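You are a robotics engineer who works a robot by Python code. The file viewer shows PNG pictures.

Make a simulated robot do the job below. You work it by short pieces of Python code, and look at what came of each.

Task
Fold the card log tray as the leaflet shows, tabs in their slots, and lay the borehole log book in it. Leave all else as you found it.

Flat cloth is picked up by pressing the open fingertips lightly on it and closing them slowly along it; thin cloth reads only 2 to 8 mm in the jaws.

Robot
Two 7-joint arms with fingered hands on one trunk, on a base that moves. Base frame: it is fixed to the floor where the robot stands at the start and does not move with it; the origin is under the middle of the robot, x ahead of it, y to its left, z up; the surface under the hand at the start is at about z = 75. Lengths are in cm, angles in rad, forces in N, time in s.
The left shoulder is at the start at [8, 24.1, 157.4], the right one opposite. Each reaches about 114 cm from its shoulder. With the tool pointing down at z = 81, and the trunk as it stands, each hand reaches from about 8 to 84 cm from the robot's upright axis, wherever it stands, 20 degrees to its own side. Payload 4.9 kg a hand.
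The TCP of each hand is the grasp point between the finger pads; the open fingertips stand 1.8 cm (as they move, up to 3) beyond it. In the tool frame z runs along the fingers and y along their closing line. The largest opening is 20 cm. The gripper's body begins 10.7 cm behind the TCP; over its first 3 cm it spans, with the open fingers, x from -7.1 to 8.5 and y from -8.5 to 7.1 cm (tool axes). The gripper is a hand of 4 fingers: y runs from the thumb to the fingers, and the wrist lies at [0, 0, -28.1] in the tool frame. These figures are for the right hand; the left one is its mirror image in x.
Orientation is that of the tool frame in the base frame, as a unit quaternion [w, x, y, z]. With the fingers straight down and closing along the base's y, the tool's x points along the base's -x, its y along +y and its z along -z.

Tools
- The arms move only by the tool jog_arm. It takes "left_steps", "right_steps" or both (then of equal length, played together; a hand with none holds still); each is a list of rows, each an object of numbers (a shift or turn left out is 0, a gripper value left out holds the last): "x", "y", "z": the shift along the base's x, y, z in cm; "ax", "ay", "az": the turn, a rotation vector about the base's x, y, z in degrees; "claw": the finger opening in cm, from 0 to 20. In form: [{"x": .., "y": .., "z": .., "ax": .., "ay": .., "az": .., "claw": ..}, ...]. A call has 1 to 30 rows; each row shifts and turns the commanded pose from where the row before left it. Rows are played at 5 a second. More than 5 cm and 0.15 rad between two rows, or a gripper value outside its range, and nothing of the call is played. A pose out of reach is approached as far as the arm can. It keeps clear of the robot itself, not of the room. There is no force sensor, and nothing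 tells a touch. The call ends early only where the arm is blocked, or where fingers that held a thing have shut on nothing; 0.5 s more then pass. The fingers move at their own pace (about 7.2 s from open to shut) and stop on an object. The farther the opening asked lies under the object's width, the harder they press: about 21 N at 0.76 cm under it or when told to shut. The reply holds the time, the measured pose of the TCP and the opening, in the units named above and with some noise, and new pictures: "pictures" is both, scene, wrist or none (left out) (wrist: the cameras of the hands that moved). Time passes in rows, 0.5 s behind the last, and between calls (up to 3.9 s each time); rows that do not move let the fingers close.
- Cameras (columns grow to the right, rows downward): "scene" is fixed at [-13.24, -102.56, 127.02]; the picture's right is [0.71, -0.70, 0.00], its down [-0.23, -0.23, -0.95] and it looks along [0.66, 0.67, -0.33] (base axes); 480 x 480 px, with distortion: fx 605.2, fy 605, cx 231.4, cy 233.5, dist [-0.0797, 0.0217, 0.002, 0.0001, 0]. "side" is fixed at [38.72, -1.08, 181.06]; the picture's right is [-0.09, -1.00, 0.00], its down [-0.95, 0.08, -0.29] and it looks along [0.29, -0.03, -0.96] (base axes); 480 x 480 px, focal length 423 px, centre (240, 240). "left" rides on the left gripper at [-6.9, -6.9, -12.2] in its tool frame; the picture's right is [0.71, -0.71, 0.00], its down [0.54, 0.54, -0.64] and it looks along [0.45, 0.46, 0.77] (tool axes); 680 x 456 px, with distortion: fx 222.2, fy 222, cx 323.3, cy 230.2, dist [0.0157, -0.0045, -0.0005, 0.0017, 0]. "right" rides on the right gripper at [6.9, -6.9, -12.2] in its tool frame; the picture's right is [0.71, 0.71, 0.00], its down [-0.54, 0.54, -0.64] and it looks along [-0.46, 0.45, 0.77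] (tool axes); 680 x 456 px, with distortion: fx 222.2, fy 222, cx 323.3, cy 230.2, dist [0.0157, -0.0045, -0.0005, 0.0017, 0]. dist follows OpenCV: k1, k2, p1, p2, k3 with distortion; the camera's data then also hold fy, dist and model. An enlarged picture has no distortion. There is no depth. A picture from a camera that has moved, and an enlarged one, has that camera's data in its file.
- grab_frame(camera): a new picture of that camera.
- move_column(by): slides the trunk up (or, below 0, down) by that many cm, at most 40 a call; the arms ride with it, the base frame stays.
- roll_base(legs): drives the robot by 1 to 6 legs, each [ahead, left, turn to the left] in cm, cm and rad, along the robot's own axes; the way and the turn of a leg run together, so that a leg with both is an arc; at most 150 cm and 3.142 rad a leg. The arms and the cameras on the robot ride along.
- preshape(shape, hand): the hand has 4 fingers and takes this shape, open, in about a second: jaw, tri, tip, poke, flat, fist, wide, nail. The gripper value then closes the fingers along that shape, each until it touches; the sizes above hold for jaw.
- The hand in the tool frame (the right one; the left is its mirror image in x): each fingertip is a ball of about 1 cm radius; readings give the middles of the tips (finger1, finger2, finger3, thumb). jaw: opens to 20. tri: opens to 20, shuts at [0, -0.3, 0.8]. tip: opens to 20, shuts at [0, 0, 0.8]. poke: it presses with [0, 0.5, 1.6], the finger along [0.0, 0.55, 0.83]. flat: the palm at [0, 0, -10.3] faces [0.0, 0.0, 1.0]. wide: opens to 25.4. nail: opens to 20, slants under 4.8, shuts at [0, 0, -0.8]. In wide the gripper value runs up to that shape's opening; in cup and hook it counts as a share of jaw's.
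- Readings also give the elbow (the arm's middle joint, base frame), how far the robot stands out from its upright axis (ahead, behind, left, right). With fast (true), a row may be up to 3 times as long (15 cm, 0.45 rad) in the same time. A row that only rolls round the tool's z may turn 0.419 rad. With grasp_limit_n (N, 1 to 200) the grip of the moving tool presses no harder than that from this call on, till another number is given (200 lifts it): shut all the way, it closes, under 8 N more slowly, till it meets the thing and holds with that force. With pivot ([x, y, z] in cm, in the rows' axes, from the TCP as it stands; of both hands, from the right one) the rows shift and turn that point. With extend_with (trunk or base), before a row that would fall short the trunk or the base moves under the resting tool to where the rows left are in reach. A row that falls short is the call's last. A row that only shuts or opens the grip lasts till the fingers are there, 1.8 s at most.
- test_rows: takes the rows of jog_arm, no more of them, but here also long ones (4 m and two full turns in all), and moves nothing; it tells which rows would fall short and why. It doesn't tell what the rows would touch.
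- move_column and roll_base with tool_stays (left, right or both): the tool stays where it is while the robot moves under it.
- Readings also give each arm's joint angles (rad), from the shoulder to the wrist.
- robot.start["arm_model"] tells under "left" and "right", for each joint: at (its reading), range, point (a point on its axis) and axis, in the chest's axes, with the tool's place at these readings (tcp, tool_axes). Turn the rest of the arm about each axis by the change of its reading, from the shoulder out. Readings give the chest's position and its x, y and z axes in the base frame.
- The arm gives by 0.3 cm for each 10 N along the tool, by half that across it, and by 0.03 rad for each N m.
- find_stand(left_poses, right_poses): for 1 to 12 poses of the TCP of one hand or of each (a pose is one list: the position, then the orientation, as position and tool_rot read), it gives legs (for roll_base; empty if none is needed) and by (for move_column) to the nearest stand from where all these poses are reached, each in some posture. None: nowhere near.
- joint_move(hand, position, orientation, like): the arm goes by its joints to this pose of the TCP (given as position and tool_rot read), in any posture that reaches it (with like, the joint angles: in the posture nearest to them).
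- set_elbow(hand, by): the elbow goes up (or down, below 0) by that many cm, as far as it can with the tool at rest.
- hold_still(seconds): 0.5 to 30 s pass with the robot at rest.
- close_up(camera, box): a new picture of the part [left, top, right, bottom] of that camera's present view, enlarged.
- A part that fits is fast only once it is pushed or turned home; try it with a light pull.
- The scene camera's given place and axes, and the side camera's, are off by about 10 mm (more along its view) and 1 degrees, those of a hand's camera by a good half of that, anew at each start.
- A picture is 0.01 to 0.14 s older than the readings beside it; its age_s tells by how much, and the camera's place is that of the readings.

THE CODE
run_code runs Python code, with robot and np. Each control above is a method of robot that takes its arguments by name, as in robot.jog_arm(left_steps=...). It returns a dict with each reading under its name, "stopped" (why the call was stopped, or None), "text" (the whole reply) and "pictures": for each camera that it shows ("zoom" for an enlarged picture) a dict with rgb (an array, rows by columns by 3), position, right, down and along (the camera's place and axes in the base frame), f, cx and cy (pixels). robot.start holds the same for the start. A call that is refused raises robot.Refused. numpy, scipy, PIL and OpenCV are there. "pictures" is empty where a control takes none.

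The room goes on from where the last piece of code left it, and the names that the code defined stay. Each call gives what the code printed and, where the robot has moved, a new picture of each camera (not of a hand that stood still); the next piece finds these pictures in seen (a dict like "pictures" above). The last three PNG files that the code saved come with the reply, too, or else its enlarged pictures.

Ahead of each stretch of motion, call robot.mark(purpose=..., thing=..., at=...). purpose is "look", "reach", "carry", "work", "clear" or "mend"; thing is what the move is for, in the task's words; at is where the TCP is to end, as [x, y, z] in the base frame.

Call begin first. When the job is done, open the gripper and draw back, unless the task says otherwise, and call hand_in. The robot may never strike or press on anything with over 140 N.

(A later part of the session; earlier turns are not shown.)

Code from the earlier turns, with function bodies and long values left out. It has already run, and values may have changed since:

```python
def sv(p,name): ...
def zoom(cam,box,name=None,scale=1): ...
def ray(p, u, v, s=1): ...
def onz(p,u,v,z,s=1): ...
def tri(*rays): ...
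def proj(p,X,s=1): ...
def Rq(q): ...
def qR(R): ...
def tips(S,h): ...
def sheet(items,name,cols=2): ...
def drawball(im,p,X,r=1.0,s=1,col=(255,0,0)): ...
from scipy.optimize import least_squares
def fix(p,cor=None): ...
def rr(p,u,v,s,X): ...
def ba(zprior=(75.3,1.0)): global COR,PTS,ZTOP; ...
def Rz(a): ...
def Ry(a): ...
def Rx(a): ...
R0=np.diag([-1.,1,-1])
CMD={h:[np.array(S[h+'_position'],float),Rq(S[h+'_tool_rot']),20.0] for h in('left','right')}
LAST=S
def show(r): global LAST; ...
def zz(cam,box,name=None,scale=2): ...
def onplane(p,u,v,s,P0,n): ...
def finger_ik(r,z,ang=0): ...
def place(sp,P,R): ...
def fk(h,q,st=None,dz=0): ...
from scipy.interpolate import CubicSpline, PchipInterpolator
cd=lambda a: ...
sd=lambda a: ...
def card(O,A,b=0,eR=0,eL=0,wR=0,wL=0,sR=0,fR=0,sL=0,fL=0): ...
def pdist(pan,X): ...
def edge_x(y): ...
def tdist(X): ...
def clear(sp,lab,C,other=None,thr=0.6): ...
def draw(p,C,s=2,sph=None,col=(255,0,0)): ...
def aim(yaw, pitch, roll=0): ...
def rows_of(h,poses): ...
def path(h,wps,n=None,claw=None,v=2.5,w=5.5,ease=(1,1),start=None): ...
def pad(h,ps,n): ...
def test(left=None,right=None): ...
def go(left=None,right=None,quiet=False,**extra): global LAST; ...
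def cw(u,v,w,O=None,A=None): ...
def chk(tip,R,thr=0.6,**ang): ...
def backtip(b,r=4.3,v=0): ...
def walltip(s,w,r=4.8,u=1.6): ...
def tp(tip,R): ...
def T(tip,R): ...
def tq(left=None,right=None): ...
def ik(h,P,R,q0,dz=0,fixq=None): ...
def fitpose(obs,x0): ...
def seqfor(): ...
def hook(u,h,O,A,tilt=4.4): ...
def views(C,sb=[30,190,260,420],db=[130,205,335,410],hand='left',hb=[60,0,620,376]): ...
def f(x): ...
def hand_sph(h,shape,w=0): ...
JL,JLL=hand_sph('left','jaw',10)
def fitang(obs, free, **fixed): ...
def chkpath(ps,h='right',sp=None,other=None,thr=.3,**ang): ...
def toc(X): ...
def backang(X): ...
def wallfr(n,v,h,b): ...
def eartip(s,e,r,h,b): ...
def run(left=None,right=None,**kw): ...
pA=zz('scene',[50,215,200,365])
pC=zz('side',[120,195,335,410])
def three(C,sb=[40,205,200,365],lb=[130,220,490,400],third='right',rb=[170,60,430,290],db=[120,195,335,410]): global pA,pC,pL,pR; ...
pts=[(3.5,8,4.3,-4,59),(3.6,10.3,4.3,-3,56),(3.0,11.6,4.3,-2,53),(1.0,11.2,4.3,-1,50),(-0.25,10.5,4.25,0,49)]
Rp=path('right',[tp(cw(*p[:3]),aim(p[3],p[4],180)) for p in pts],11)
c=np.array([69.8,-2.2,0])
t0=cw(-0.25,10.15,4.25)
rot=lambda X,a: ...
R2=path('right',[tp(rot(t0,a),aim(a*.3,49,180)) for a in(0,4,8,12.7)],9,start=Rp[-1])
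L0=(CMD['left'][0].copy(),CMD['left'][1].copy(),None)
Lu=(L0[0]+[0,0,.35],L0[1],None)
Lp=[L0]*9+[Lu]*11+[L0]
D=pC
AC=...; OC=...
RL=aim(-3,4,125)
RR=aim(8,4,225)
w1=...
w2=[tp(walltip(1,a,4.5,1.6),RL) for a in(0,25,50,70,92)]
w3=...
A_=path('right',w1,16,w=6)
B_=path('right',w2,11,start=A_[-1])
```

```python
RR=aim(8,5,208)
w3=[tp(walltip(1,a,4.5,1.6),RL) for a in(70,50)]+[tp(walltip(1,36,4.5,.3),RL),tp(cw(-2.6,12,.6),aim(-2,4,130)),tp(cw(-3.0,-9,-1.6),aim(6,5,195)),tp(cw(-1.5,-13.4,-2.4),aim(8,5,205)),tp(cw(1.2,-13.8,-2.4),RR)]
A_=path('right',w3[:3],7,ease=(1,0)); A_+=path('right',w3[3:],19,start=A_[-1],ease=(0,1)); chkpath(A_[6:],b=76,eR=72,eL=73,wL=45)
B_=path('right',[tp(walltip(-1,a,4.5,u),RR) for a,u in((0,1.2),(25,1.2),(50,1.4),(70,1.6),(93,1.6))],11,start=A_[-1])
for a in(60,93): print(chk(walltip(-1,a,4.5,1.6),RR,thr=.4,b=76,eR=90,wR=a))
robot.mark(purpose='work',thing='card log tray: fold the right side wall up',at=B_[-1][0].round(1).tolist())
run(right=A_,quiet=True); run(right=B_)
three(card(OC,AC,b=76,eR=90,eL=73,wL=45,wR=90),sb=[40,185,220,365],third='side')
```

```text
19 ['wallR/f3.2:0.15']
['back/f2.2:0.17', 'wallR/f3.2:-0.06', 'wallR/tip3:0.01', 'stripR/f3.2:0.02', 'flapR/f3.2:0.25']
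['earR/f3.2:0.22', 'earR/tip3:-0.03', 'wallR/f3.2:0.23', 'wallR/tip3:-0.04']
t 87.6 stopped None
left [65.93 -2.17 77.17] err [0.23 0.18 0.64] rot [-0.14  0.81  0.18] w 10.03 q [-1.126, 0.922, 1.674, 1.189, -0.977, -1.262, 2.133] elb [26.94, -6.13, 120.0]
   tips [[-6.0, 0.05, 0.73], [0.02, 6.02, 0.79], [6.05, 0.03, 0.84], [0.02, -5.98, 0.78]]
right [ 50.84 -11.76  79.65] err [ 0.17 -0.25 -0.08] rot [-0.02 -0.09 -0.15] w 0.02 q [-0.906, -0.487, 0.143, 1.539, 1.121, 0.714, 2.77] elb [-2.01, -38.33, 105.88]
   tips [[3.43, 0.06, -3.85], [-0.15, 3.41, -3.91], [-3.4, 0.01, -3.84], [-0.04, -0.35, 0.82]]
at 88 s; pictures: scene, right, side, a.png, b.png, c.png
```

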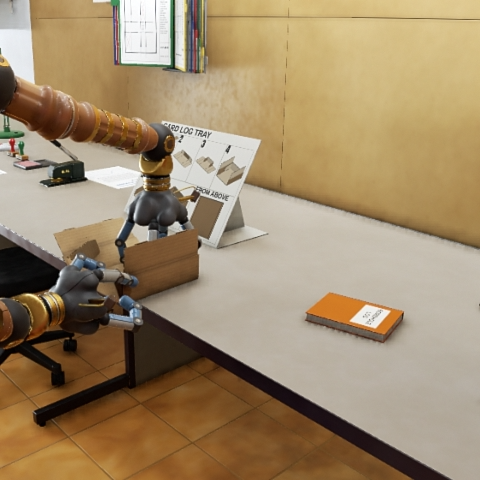

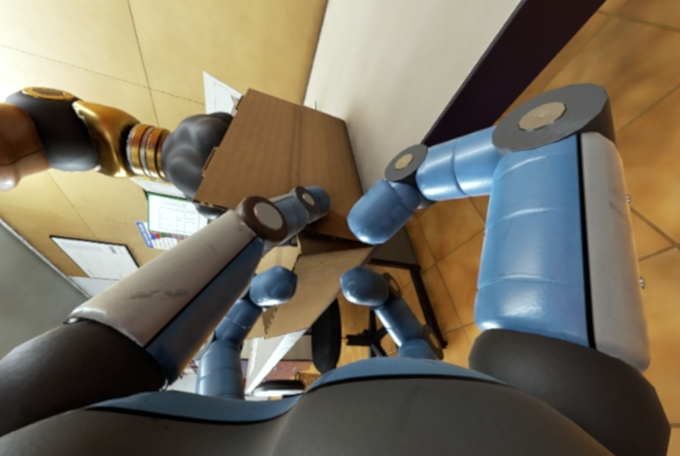

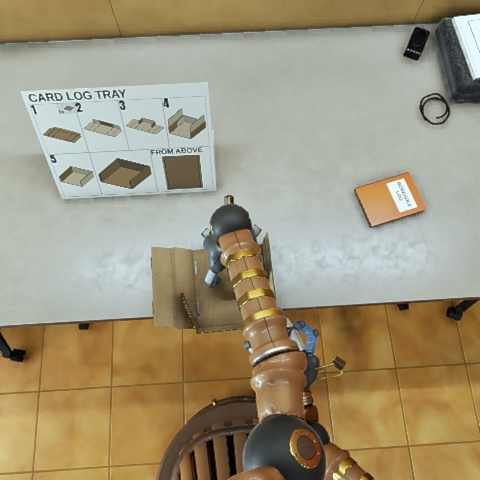

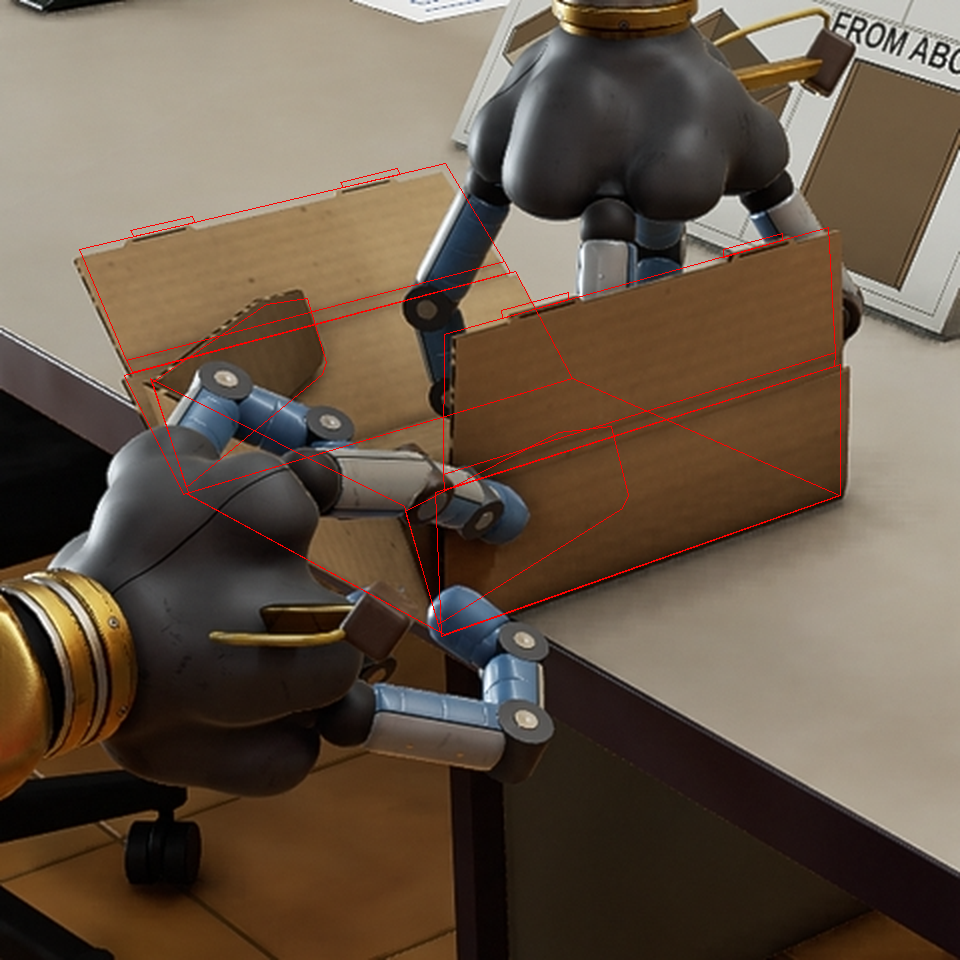

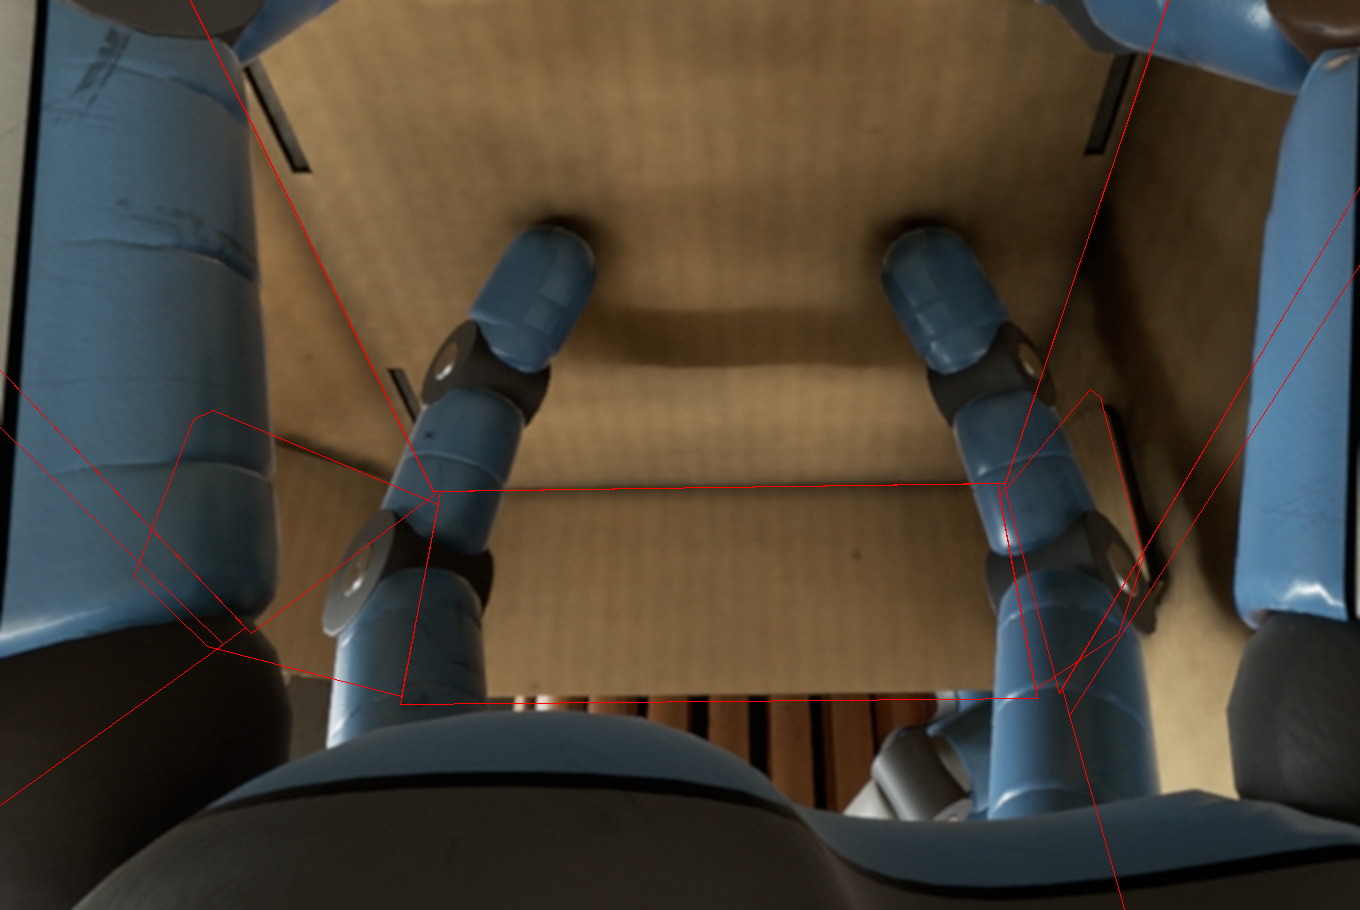

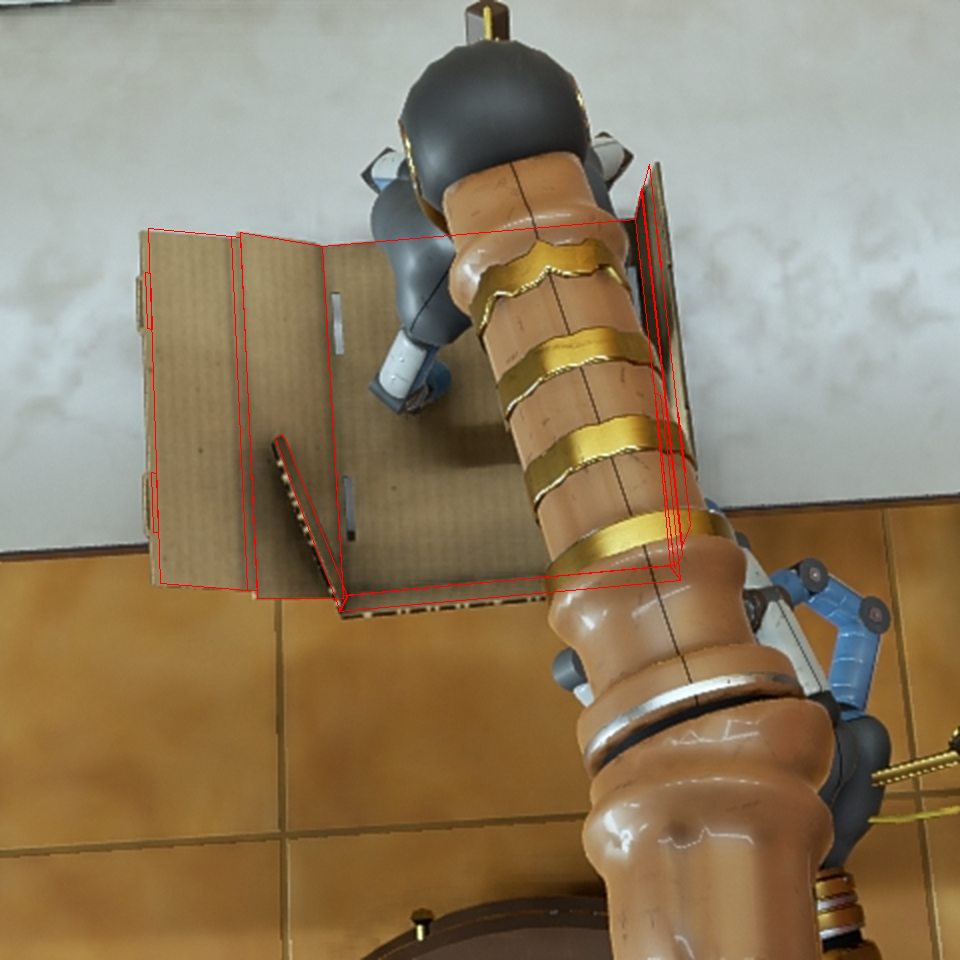

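```python
def flapgeo(th,ph,d,off=1.2):
    D=lambda a:np.array([-cd(a),sd(a)])
    H=np.array([0,.15])+5.92*D(th)+.63*D(th+ph/2)
    return H+d*D(th+ph)+off*D(th+ph-90)
def sidepose(s,I,p,s2,u=10.5):
    # I: inner tips (x inward from the wall's foot, z); p pitch; s2 spacing of inner and outer tips
    c=np.array(I)-s2/2*np.array([sd(p),cd(p)])
    R=Rz(AC)@Rx(-s*(90-p))@(Rz(135) if s<0 else Rz(45))@R0
    return (cw(u,s*(9.25-c[0]),c[1])-R[:,2]*.8,R,float(s2*np.sqrt(2)-2))
KEY=[(44,0,3.9,31,3.6),(57,22,3.7,32,4.3),(69,48,3.5,35,5.1),(80,75,3.5,44,5.75),(88,95,3.5,60,5.9),(90,115,3.5,68,5.8),(90,135,3.5,74,5.25),(90,152,3.5,78,4.55),(90,166,3.45,80,3.8),(90,180,3.4,82,2.95)]
def backpose(b,h,v=3,lean=15,O=None,A=None,n=0):
    A=AC if A is None else A
    R=Rz(A)@Ry(b-90)@Rx(-lean)@Rz(45)@R0
    return (cw(.15-h*cd(b)+n*sd(b),v,.15+h*sd(b)+n*cd(b),O,A)-R[:,2]*.8,R)
Osave=OC.copy(); O3=np.array([56.2,OC[1],75.])
P,R=backpose(75,3); s_,l_=hand_sph('left','jaw',4.5); print('L at wall',clear(place(s_,P,R),l_,card(OC,AC,b=75,eR=73,eL=73,wL=43,wR=43),None,1.2))
OC=O3
P,R=backpose(88,3); s_,l_=hand_sph('left','jaw',1.25); H2=place(s_,P,R)
for th,ph,d,p,s2 in KEY:
    P,R,w=sidepose(-1,flapgeo(th,ph,d),p,s2); s_,l_=hand_sph('right','jaw',w); C=card(OC,AC,b=88,eR=88,eL=80,wL=43,wR=th,sR=ph/2,fR=ph/2)
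    print(th,ph,round(w,2),P,clear(place(s_,P,R),l_,{k:v for k,v in C.items() if k!='earR'},H2,.5), 'L-flap',round((pdist(C['flapR'],H2[:,:3])-H2[:,3]).min(),1))
KP=[sidepose(-1,flapgeo(th,ph,d),p,s2) for th,ph,d,p,s2 in KEY]
PRE=sidepose(-1,flapgeo(44,0,3.9)+[-4,.5],31,3.6)
q=np.array([0,0.3,0,1.0,1.0,-1.4,2.2])
for k in [PRE]+KP[::3]:
    q,e,el=ik('right',k[0],k[1],q); print(q,round(e,2),el)
    if k is PRE: qpre=q.copy()
OC=Osave
```

```text
L at wall ['back/tip0:1.15', 'back/tip1:1.15', 'back/tip2:1.15', 'back/tip3:1.15', 'earL/f0.1:0.43']
44 0 3.09 [ 66.76 -20.44  80.42] ['flapR/f2.1:-0.05', 'flapR/f2.2:-0.89', 'flapR/f3.1:0.27', 'flapR/f3.2:-0.39', 'flapR/tip2:0.05', 'flapR/tip3:0.05', 'tab1R/f2.1:-0.20', 'tab1R/f2.2:-0.36', 'tab2R/f3.1:0.03', 'tab2R/f3.2:-0.17'] L-flap 13.7
57 22 4.08 [ 66.75 -17.64  82.7 ] ['flapR/f2.2:0.10', 'flapR/f3.2:0.30', 'flapR/tip2:0.05', 'flapR/tip3:0.05', 'tab1R/f2.2:0.30'] L-flap 12.1
69 48 5.21 [ 66.74 -14.17  83.34] ['flapR/tip2:0.05', 'flapR/tip3:0.05'] L-flap 7.9
80 75 6.13 [ 66.73 -11.13  82.59] ['wallR/tip0:0.05', 'wallR/tip1:0.05', 'stripR/tip0:0.30', 'stripR/tip1:0.30', 'flapR/tip2:0.05', 'flapR/tip3:0.05'] L-flap 3.9
88 95 6.34 [66.72 -9.63 81.74] ['wallR/tip0:0.00', 'wallR/tip1:0.00', 'flapR/tip2:0.05', 'flapR/tip3:0.05'] L-flap 3.2
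90 115 6.2 [66.72 -9.26 80.67] ['wallR/tip0:0.02', 'wallR/tip1:0.02', 'flapR/tip2:0.05', 'flapR/tip3:0.05'] L-flap 4.1
90 135 5.42 [66.72 -9.32 79.73] ['wallR/tip0:-0.01', 'wallR/tip1:-0.01', 'flapR/tip2:0.05', 'flapR/tip3:0.05', 'hand/f2.1:0.47'] L-flap 5.6
90 152 4.43 [66.72 -9.56 79.  ] ['wallR/f0.2:0.48', 'wallR/f1.2:0.48', 'wallR/tip0:-0.01', 'wallR/tip1:-0.01', 'flapR/f3.2:0.49', 'flapR/tip2:0.05', 'flapR/tip3:0.05', 'hand/f2.1:0.44'] L-flap 7.1
90 166 3.37 [66.73 -9.87 78.55] ['wallR/f0.2:0.45', 'wallR/f1.2:0.45', 'wallR/tip0:-0.03', 'wallR/tip1:-0.03', 'flapR/f2.2:0.48', 'flapR/f3.2:0.36', 'flapR/tip2:0.05', 'flapR/tip3:0.05'] L-flap 8.1
90 180 2.17 [ 66.73 -10.22  78.26] ['wallR/f0.2:0.40', 'wallR/f1.2:0.40', 'wallR/tip0:-0.06', 'wallR/tip1:-0.06', 'flapR/f2.2:0.34', 'flapR/f3.2:0.21', 'flapR/tip2:0.05', 'flapR/tip3:0.05'] L-flap 8.2
[ 0.38  0.51  0.02  0.79  0.92 -1.75  1.91] 0.0 [ 31.15 -33.67 110.42]
[ 0.32  0.46  0.02  0.85  0.95 -1.72  1.96] 0.0 [ 30.11 -31.74 109.36]
[ 0.17  0.33 -0.07  1.24  0.82 -1.64  2.28] 0.0 [ 25.77 -26.96 106.51]
[ 0.05  0.33 -0.23  1.36  0.35 -1.62  2.55] 0.0 [ 25.87 -24.13 106.46]
[ 0.03  0.34 -0.28  1.33  0.23 -1.62  2.6 ] 0.0 [ 26.35 -23.59 106.68]
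at 88 s; pictures: none, as the robot has not moved
```

```python
rel=[tp(walltip(-1,a,4.5,1.6),RR) for a in(70,50)]+[tp(walltip(-1,33,4.5,.3),RR)]
A_=path('right',rel,7,ease=(1,0))
W1=tp(cw(-3,-17.5,1.8),aim(12,7,208))
q=np.array(LAST['right_joint angles'])
for p in A_+[W1]: q,e,el=ik('right',p[0],p[1],q)
q1=q.copy()
WP=(np.array([63.,-32,87]),PRE[1])
qw,e,el=ik('right',*WP,qpre,fixq=(2,0.15)); print(q1,qw,e,el)
mid=[fk('right',q1+(qw-q1)*t)[:2] for t in np.linspace(0,1,9)[1:-1]]
for m in mid: print(m[0],m[1][:,2])
B_=path('right',[W1]+mid+[WP],22,start=A_[-1],ease=(0,1))
chkpath(B_,b=73,eR=73,eL=73,wL=43,wR=43,thr=.8)
far=[(k[0]+[0,-14,0],k[1]) for k in KP[::3]]
print(tq(right=A_[2::2]+B_+far)['text'].split('\n')[0])
print(max(np.linalg.norm([r['ax'],r['ay'],r['az']]) for r in rows_of('right',A_+B_)),max(np.linalg.norm([r['x'],r['y'],r['z']]) for r in rows_of('right',A_+B_)))
P0=CMD['left'][0]
Lw=[(P0+[-.3,.2,3],None),(cw(9,1,8.6),Rz(AC)@Ry(-7)@Rx(-7)@Rz(45)@R0),backpose(75,8.4,2.7,n=1),backpose(75,5.2,2.7)]
Lp=path('left',Lw,22)
Lp=[(p[0],p[1],None if i<2 else 4.5) for i,p in enumerate(Lp)]
for i,p in enumerate(Lp):
    s_,l_=hand_sph('left','jaw',max(4.5,10-.55*max(0,i-2))); c=clear(place(s_,p[0],p[1]),l_,card(OC,AC,b=73,eR=73,eL=73,wL=43,wR=43),None,.8)
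    if c and i>2: print(i,c)
print(tq(left=Lp+[backpose(75,3,2.7),backpose(88,3,2.7,O=O3)])['text'].split('\n')[0])
```

```text
[-1.03 -0.63  0.22  1.52  1.03  0.73  2.98] [ 0.43  0.45  0.15  1.04  0.85 -2.    1.96] 5.9526433719748666e-05 [ 28.46 -34.5  109.06]
[ 48.8  -13.53  70.6 ] [ 0.91  0.26 -0.32]
[52.23 -9.09 66.6 ] [ 0.81  0.33 -0.48]
[56.19 -6.36 64.99] [ 0.69  0.43 -0.58]
[60.24 -6.   65.71] [ 0.56  0.54 -0.63]
[63.69 -8.45 68.54] [ 0.42  0.64 -0.64]
[ 65.77 -13.82  73.21] [ 0.28  0.73 -0.62]
[ 65.74 -21.87  79.43] [ 0.14  0.8  -0.58]
6 ['base/f3.0:0.33', 'back/body:0.61', 'back/f3.0:0.57', 'earR/body:0.70', 'earR/f3.0:0.66', 'wallR/body:-0.33', 'wallR/f3.0:-0.15', 'table/f3.0:-0.21', 'table/f3.1:-0.61']
7 ['base/body:-0.74', 'base/f2.0:0.68', 'base/f3.0:-0.39', 'base/wrist:-0.36', 'back/body:-2.21', 'back/f2.0:0.68', 'back/wrist:-0.21', 'earR/body:-1.91', 'earR/f3.0:-0.03', 'earR/wrist:-0.17', 'wallR/body:-2.06', 'wallR/f3.0:-0.65', 'wallR/wrist:-0.56', 'stripR/body:-0.34', 'flapR/body:0.28', 'table/body:-1.38', 'table/cam:-2.39', 'table/f2.1:-0.07', 'table/f2.2:0.64', 'table/f3.0:-3.00', 'table/f3.1:-0.79']
8 ['base/body:-1.75', 'base/f2.0:-0.98', 'base/f2.1:0.66', 'base/f3.0:-0.61', 'base/wrist:-1.42', 'back/body:-2.41', 'back/f2.0:0.30', 'back/wrist:-1.08', 'earR/body:-1.69', 'earR/f3.0:0.55', 'earR/wrist:-1.43', 'wallR/body:-2.38', 'wallR/f3.0:-1.06', 'wallR/wrist:-2.29', 'stripR/body:-1.19', 'stripR/wrist:-2.01', 'flapR/body:-0.56', 'flapR/wrist:-1.84', 'table/body:-3.04', 'table/cam:-1.87', 'table/f0.0:-0.08', 'table/f2.0:-1.43', 'table/f2.1:-2.27', 'table/f2.2:-0.13', 'table/f3.0:-3.00', 'table/f3.1:-1.34', 'table/tip2:0.60', 'table/wrist:-2.48', 'hand/body:0.76', 'hand/f3.0:0.78']
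9 ['base/body:-1.43', 'base/f2.0:-1.49', 'base/f2.1:-1.04', 'base/f3.0:-0.48', 'base/wrist:0.63', 'back/body:-0.72', 'earR/body:-1.94', 'earR/wrist:-0.92', 'wallR/body:-2.29', 'wallR/f2.0:0.68', 'wallR/f3.0:-1.23', 'wallR/wrist:-2.15', 'stripR/body:-2.33', 'stripR/wrist:-1.90', 'flapR/body:-2.41', 'flapR/wrist:-2.67', 'tab1R/wrist:-1.54', 'table/body:-3.78', 'table/cam:-0.74', 'table/f0.0:-1.45', 'table/f1.0:-0.42', 'table/f2.0:-1.45', 'table/f2.1:-3.18', 'table/f2.2:-1.70', 'table/f3.0:-3.29', 'table/f3.1:-2.66', 'table/tip2:-0.92', 'table/wrist:-3.14', 'hand/body:-1.69', 'hand/f3.0:0.61']
10 ['base/f2.0:0.60', 'base/f2.1:-1.16', 'base/f2.2:0.03', 'base/f3.0:0.49', 'base/f3.1:0.19', 'earR/body:-2.20', 'earR/f2.0:-0.47', 'wallR/body:-0.97', 'wallR/f2.0:0.23', 'wallR/f3.0:-1.00', 'wallR/f3.1:0.10', 'wallR/wrist:-0.87', 'stripR/body:-0.93', 'stripR/f3.0:-1.13', 'stripR/wrist:-1.23', 'flapR/body:-2.16', 'flapR/f3.0:-1.05', 'flapR/wrist:-1.81', 'tab1R/wrist:-1.81', 'tab2R/body:0.19', 'table/body:-4.01', 'table/f0.0:-3.38', 'table/f0.2:0.74', 'table/f1.0:-2.84', 'table/f2.1:-1.65', 'table/f2.2:-2.73', 'table/f3.0:-1.27', 'table/f3.1:-2.88', 'table/f3.2:-0.95', 'table/tip0:0.20', 'table/tip1:0.55', 'table/tip2:-2.88', 'table/wrist:-1.00', 'hand/body:-0.10', 'hand/f2.0:-1.85', 'hand/f2.1:-1.61', 'hand/f2.2:-1.28', 'hand/tip2:-0.00']
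11 ['base/f2.1:0.25', 'base/f2.2:-0.82', 'base/tip2:-0.13', 'earR/body:0.45', 'earR/f2.0:-0.75', 'wallR/body:0.39', 'wallR/f2.0:-0.06', 'wallR/f2.2:-1.12', 'wallR/f3.0:-0.17', 'wallR/f3.1:0.26', 'wallR/tip2:-0.52', 'stripR/body:-0.03', 'stripR/f2.0:-0.29', 'stripR/f3.0:-0.32', 'flapR/body:-1.75', 'flapR/f2.0:-0.31', 'flapR/f3.0:-0.84', 'flapR/wrist:-1.10', 'tab1R/body:-0.05', 'tab1R/wrist:0.46', 'tab2R/body:-1.45', 'tab2R/wrist:0.66', 'table/body:-2.67', 'table/f0.0:-3.16', 'table/f0.1:-0.29', 'table/f0.2:-1.22', 'table/f1.0:-3.15', 'table/f1.1:0.32', 'table/f1.2:-0.92', 'table/f2.1:0.55', 'table/f2.2:-0.59', 'table/f3.0:0.73', 'table/f3.1:-2.55', 'table/f3.2:-3.01', 'table/tip0:-1.77', 'table/tip1:-1.53', 'table/tip2:-0.76', 'table/tip3:-0.57', 'hand/f2.0:-2.60', 'hand/f2.1:-3.32', 'hand/f2.2:-1.89']
12 ['earR/f2.0:0.12', 'earR/f2.1:0.44', 'wallR/f2.1:0.38', 'wallR/f2.2:-0.91', 'wallR/f3.1:0.75', 'wallR/tip2:-0.13', 'stripR/f2.2:0.75', 'stripR/f3.0:0.73', 'stripR/f3.1:0.55', 'stripR/tip2:0.71', 'flapR/body:-1.80', 'flapR/f2.0:-0.97', 'flapR/f3.0:-0.30', 'flapR/f3.1:0.53', 'flapR/wrist:0.74', 'tab1R/body:0.49', 'tab2R/body:-0.45', 'tab2R/f3.0:-0.40', 'table/body:-0.74', 'table/f0.0:-3.03', 'table/f0.1:-2.15', 'table/f0.2:-2.93', 'table/f1.0:-3.29', 'table/f1.1:-1.81', 'table/f1.2:-3.02', 'table/f3.1:-0.48', 'table/f3.2:-2.65', 'table/tip0:-2.23', 'table/tip1:-2.38', 'table/tip3:-2.68', 'hand/f2.0:-0.16', 'hand/f2.1:-1.04', 'hand/f2.2:0.16']
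13 ['wallR/f2.1:0.52', 'wallR/f2.2:-0.28', 'stripR/f2.1:0.12', 'stripR/f2.2:-0.73', 'stripR/tip2:0.77', 'flapR/f2.0:-0.48', 'flapR/f2.1:-0.09', 'flapR/f2.2:-1.25', 'flapR/f3.0:0.51', 'flapR/tip2:0.29', 'tab2R/f3.0:0.52', 'table/f0.0:-1.94', 'table/f0.1:-2.71', 'table/f0.2:-2.40', 'table/f1.0:-2.19', 'table/f1.1:-2.98', 'table/f1.2:-2.57', 'table/f3.2:-0.60', 'table/tip0:-0.29', 'table/tip1:-0.39', 'table/tip3:-1.26']
14 ['flapR/f2.1:-0.65', 'flapR/f2.2:-1.20', 'flapR/tip2:0.79', 'table/f0.0:-0.12', 'table/f0.1:-0.89', 'table/f0.2:-0.50', 'table/f1.0:-0.27', 'table/f1.1:-1.05', 'table/f1.2:-0.60', 'table/tip3:0.78']
15 ['flapR/f2.2:0.49']
every row is in reach
7.27676760244547 4.3191936874838115
14 ['back/tip1:0.66']
15 ['back/tip1:0.74']
18 ['back/tip1:0.59']
19 ['back/tip1:0.65']
every row is in reach
at 88 s; pictures: scene, side
```

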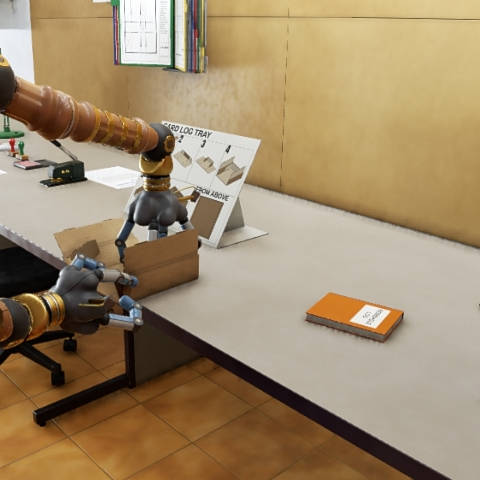

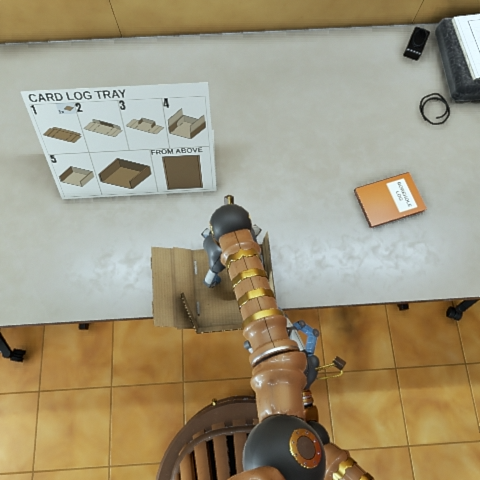

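```python
WP=(np.array([65.,-31,86.5]),aim(84,33,225))
qw,e,el=ik('right',*WP,qpre,fixq=(2,0.1)); print(qw,e)
W1=tp(cw(-3,-17.5,1.8),aim(12,7,204))
q1,e,el=ik('right',*W1,q1); 
tt=[0,.25,.5,.75,1]; PP=PchipInterpolator(tt,np.array([W1[0],[45,-25,80],[49,-30,84.5],[57,-31.5,86.5],WP[0]]))
mid=[];qq=q1.copy()
for t in np.linspace(0,1,13)[1:-1]:
    ql=q1+(qw-q1)*t
    def f(x):
        q=ql.copy(); q[[0,1,3]]=x; return fk('right',q)[0]-PP(t)
    x=least_squares(f,qq[[0,1,3]]).x; qq=ql.copy(); qq[[0,1,3]]=x; m=fk('right',qq); mid.append(m[:2]); print(qq,m[0],m[1][:,2],m[2][3])
B_=path('right',[W1]+mid+[WP],23,start=A_[-1],ease=(0,1))
chkpath(B_,b=73,eR=73,eL=73,wL=43,wR=43,thr=1.2)
print(tq(right=A_[2::2]+B_+far)['text'].split('\n')[0])
print(max(np.linalg.norm([r['ax'],r['ay'],r['az']]) for r in rows_of('right',A_+B_)),max(np.linalg.norm([r['x'],r['y'],r['z']]) for r in rows_of('right',A_+B_)))
```

```text
[ 0.44  0.41  0.1   1.1   0.89 -1.89  2.07] 7.70378673712689e-05
[-0.83 -0.69  0.21  1.65  1.01  0.5   2.85] [ 45.33 -21.07  77.76] [ 0.96  0.19 -0.22] [ -8.77 -43.3  110.27]
[-0.61 -0.71  0.2   1.76  1.    0.29  2.78] [ 45.04 -23.1   78.82] [ 0.94  0.15 -0.3 ] [-13.2  -39.76 110.85]
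[-0.39 -0.71  0.19  1.85  0.99  0.07  2.71] [ 45. -25.  80.] [ 0.92  0.13 -0.37] [-16.28 -34.86 110.98]
[-0.17 -0.7   0.18  1.92  0.98 -0.15  2.64] [ 45.64 -26.94  81.51] [ 0.9   0.11 -0.41] [-17.39 -29.25 110.52]
[ 0.03 -0.65  0.17  1.98  0.97 -0.37  2.56] [ 47.17 -28.77  83.2 ] [ 0.89  0.11 -0.45] [-16.17 -24.23 109.39]
[ 0.18 -0.58  0.16  2.    0.96 -0.59  2.49] [ 49.  -30.   84.5] [ 0.87  0.15 -0.47] [-13.34 -20.97 107.9 ]
[ 0.3  -0.49  0.15  2.    0.95 -0.8   2.42] [ 51.27 -30.73  85.43] [ 0.84  0.22 -0.5 ] [ -9.27 -19.64 106.13]
[ 0.38 -0.37  0.14  1.96  0.93 -1.02  2.35] [ 54.14 -31.28  86.19] [ 0.79  0.32 -0.53] [ -4.05 -20.16 104.31]
[ 0.42 -0.23  0.13  1.88  0.92 -1.24  2.28] [ 57.  -31.5  86.5] [ 0.7   0.44 -0.56] [  1.9  -22.14 102.99]
[ 0.45 -0.07  0.12  1.75  0.91 -1.46  2.21] [ 59.67 -31.48  86.5 ] [ 0.57  0.56 -0.59] [  8.55 -25.11 102.6 ]
[ 0.45  0.13  0.11  1.54  0.9  -1.67  2.14] [ 62.33 -31.35  86.5 ] [ 0.38  0.69 -0.61] [ 16.41 -28.87 103.69]
every row is in reach
5.368572158404877 2.6259781644179756
at 88 s; pictures: scene, side
```

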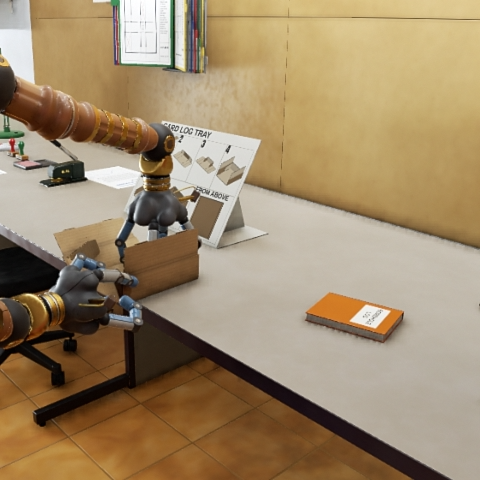

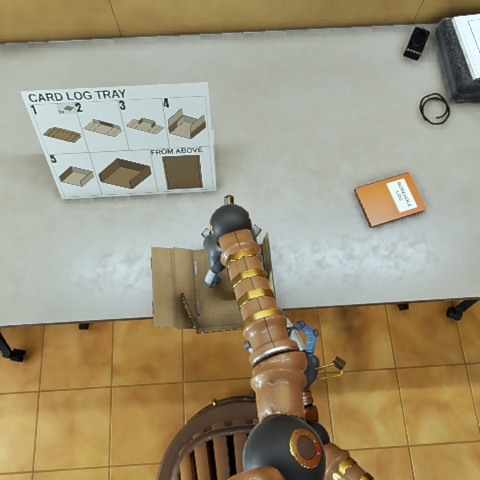

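```python
Lw=[(P0+[-.3,.2,3],None),(cw(9,1,8.8),Rz(AC)@Ry(-7)@Rx(-7)@Rz(45)@R0),backpose(75,8.8,2.7,n=.6),backpose(75,5.2,2.7)]
Lp=path('left',Lw,22); Lp=[(p[0],p[1],None if i<2 else 4.5) for i,p in enumerate(Lp)]
Lp=pad('left',[],8)+Lp
robot.mark(purpose='reach',thing='card log tray: back wall and right inner flap',at=Lp[-1][0].round(1).tolist())
run(left=Lp,right=A_+B_)
three(card(OC,AC,b=75,eR=73,eL=73,wL=43,wR=43),sb=[40,185,220,365],lb=[60,0,620,376],third='side')
```

```text
t 94.8 stopped None
left [48.36  1.52 80.83] err [-0.07 -0.12 -0.09] rot [ 0.11 -0.3  -0.02] w 4.47 q [-1.644, 1.012, 2.25, 1.983, -0.367, -1.269, 1.546] elb [8.61, -12.71, 121.34]
   tips [[-3.22, 0.02, 0.79], [0.01, 3.2, 0.81], [3.17, -0.01, 0.86], [-0.01, -3.22, 0.81]]
right [ 65.13 -31.08  86.46] err [ 0.13 -0.08 -0.04] rot [0.3 0.2 0.1] w 0.02 q [0.106, 0.457, 0.661, 1.127, 0.607, -2.018, 1.944] elb [30.34, -28.86, 108.8]
   tips [[3.43, 0.06, -3.85], [-0.15, 3.41, -3.91], [-3.4, 0.01, -3.84], [0.02, 0.0, 0.78]]
at 95 s; pictures: scene, right, left, side, a.png, b.png, c.png
```

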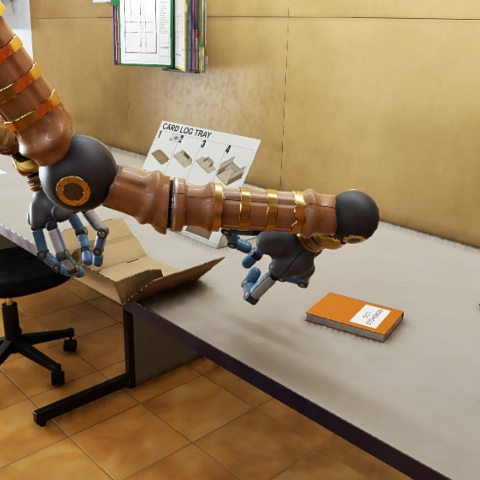

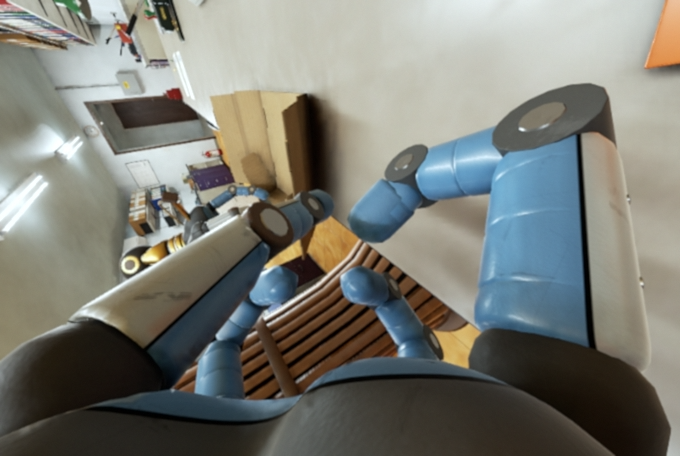

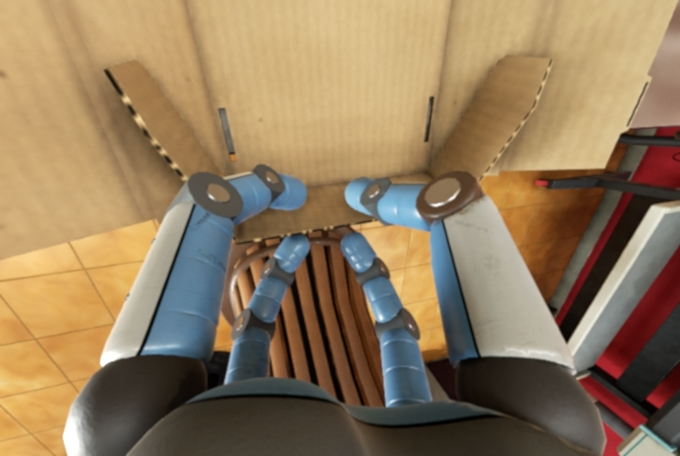

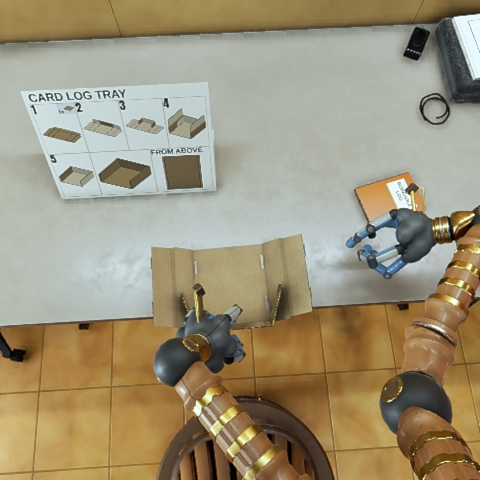

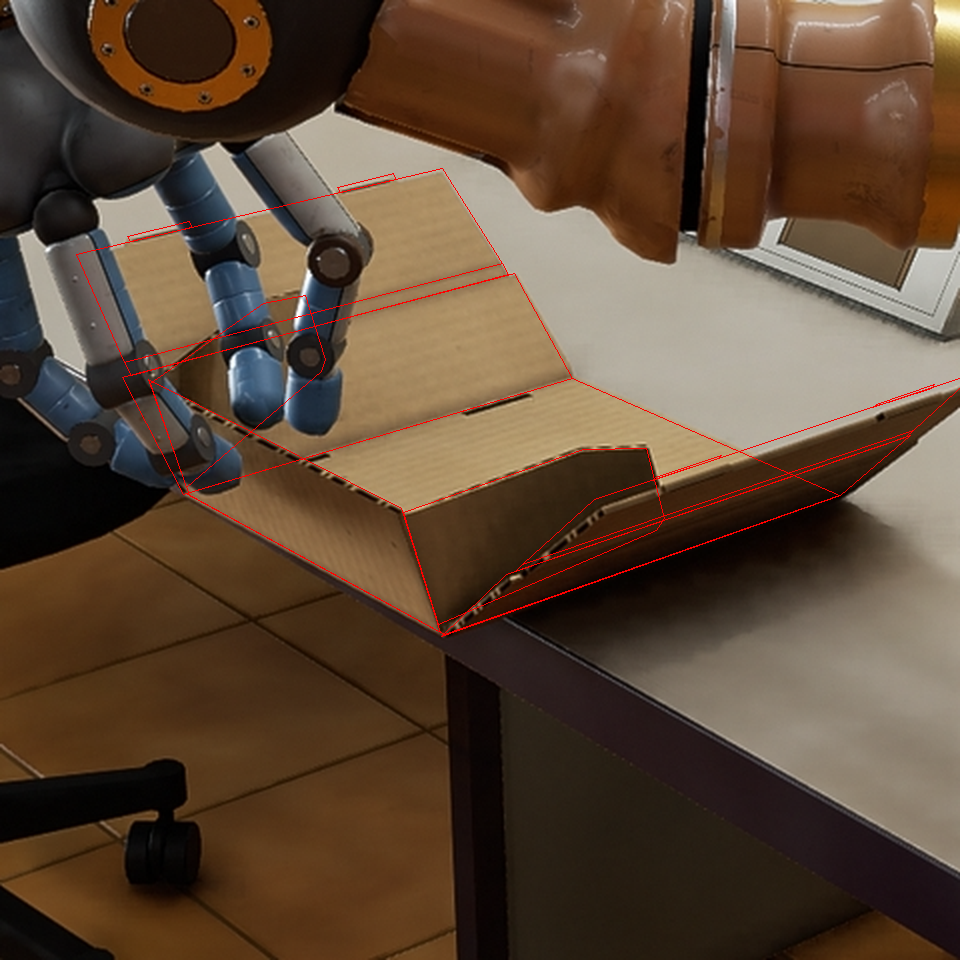

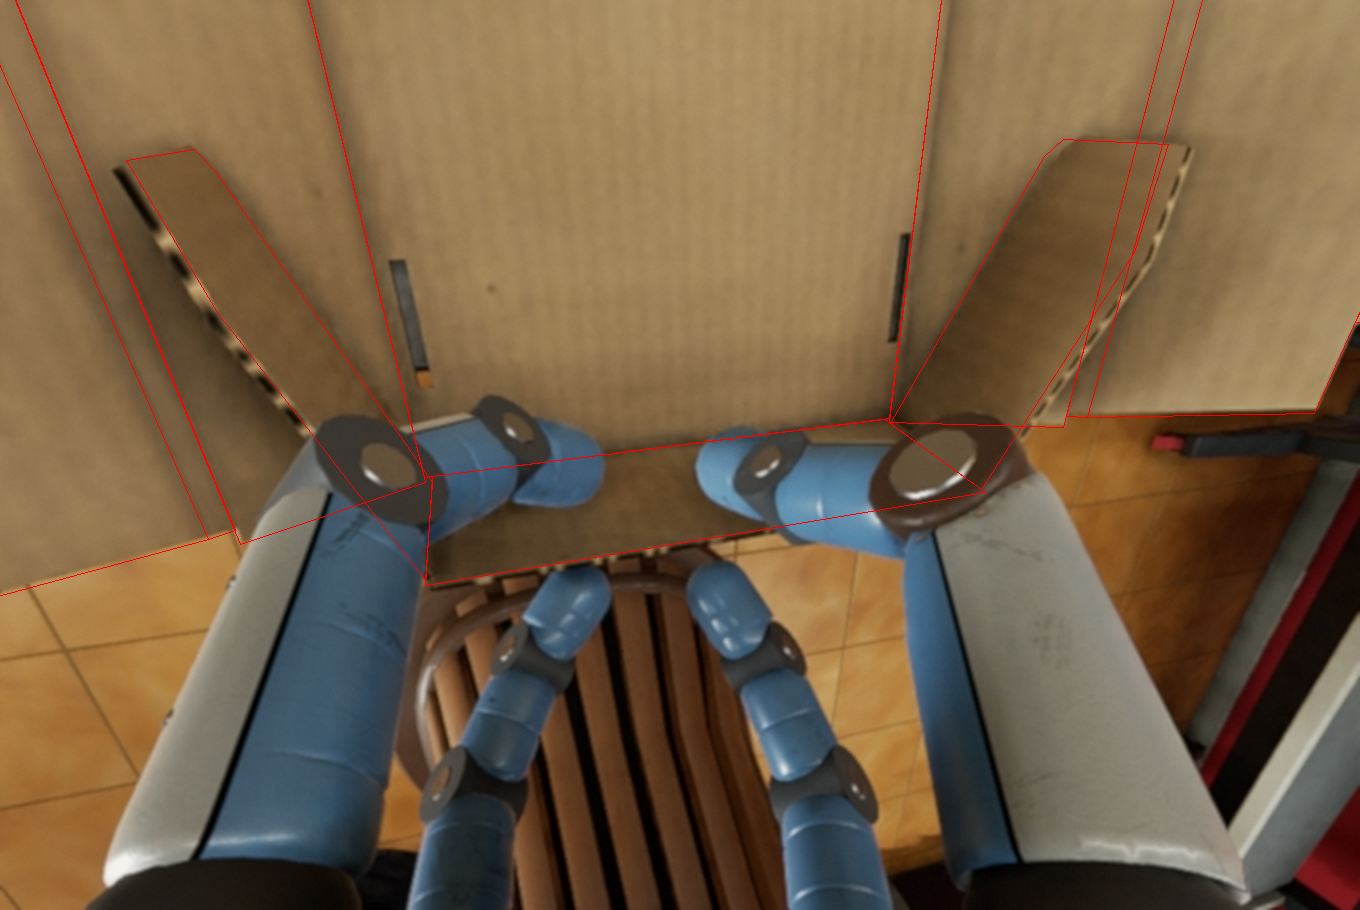

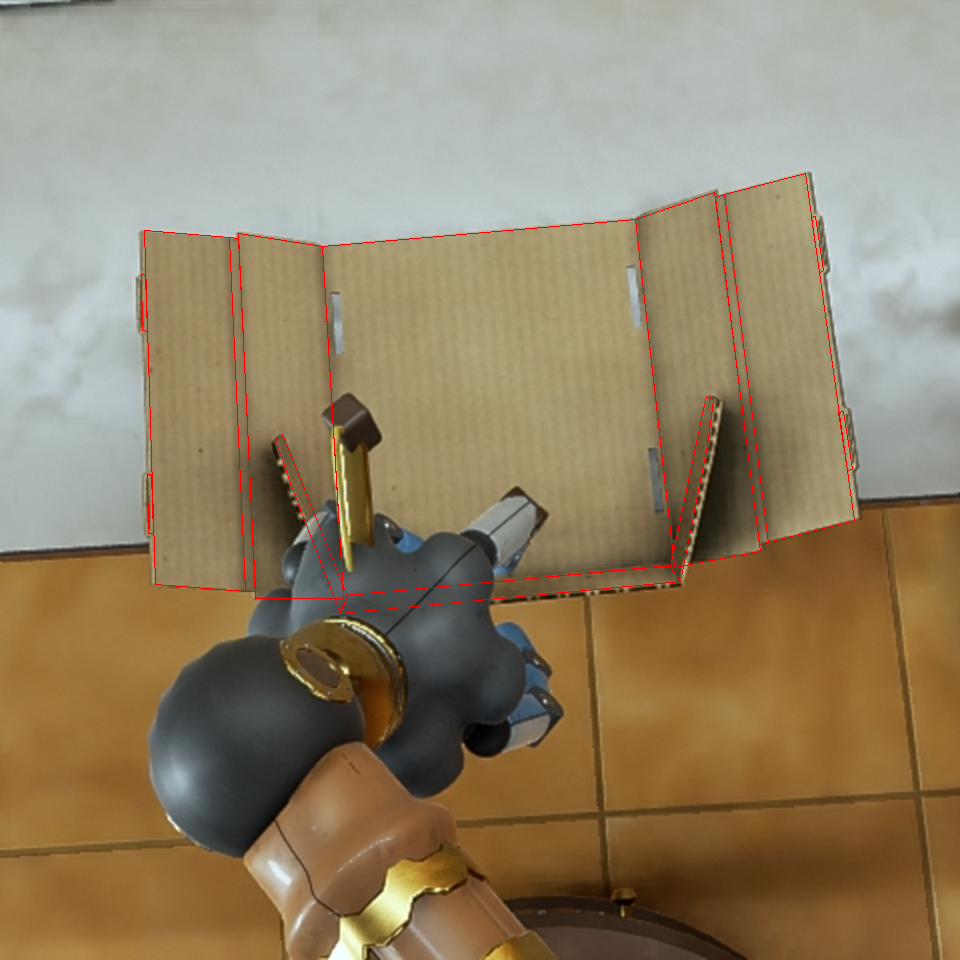

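```python
r=robot.preshape(shape='jaw',hand='right'); LAST=r; CMD['right'][2]=20
L1_=path('left',[backpose(74.5,3,2.7)],5,claw=2.6); L1_+=[(L1_[-1][0],L1_[-1][1],0)]+pad('left',L1_[-1:],5)[1:]
R1_=[(CMD['right'][0],CMD['right'][1],3.1)]
run(left=L1_,right=R1_)
L2_=path('left',[backpose(88,2.95,2.7,O=O3)],11)
L2_+=path('left',[(L2_[-1][0]+[0,0,-.35],None)],2,start=L2_[-1])
robot.mark(purpose='work',thing='card log tray: hold the back wall upright on the table',at=L2_[-1][0].round(1).tolist())
if 0.9<LAST['left_width']<1.7: run(left=L2_)
three(card(O3,AC,b=88,eR=78,eL=78,wL=42,wR=41),sb=[60,175,240,355],lb=[60,0,620,376],third='side')
```

```text
t 99.3 stopped None
left [49.06  1.58 78.83] err [ 0.09 -0.06  0.04] rot [ 0.11  0.2  -0.02] w 2.2 q [-1.623, 0.99, 2.257, 1.925, -0.351, -1.234, 1.545] elb [9.52, -12.0, 120.68]
   tips [[-1.12, -0.16, 0.27], [0.06, 1.23, 0.3], [1.12, 0.09, 0.31], [-0.02, -1.36, 0.46]]
right [ 65.12 -31.07  86.45] err [ 0.12 -0.07 -0.05] rot [0.25 0.11 0.05] w 3.1 q [0.105, 0.456, 0.663, 1.129, 0.607, -2.016, 1.944] elb [29.87, -28.69, 108.26]
   tips [[2.15, 0.02, 0.59], [-0.01, 2.11, 0.67], [-2.07, -0.01, 0.53], [-0.04, -2.4, 0.65]]
at 99 s; pictures: scene, right, left, side, a.png, b.png, c.png
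```

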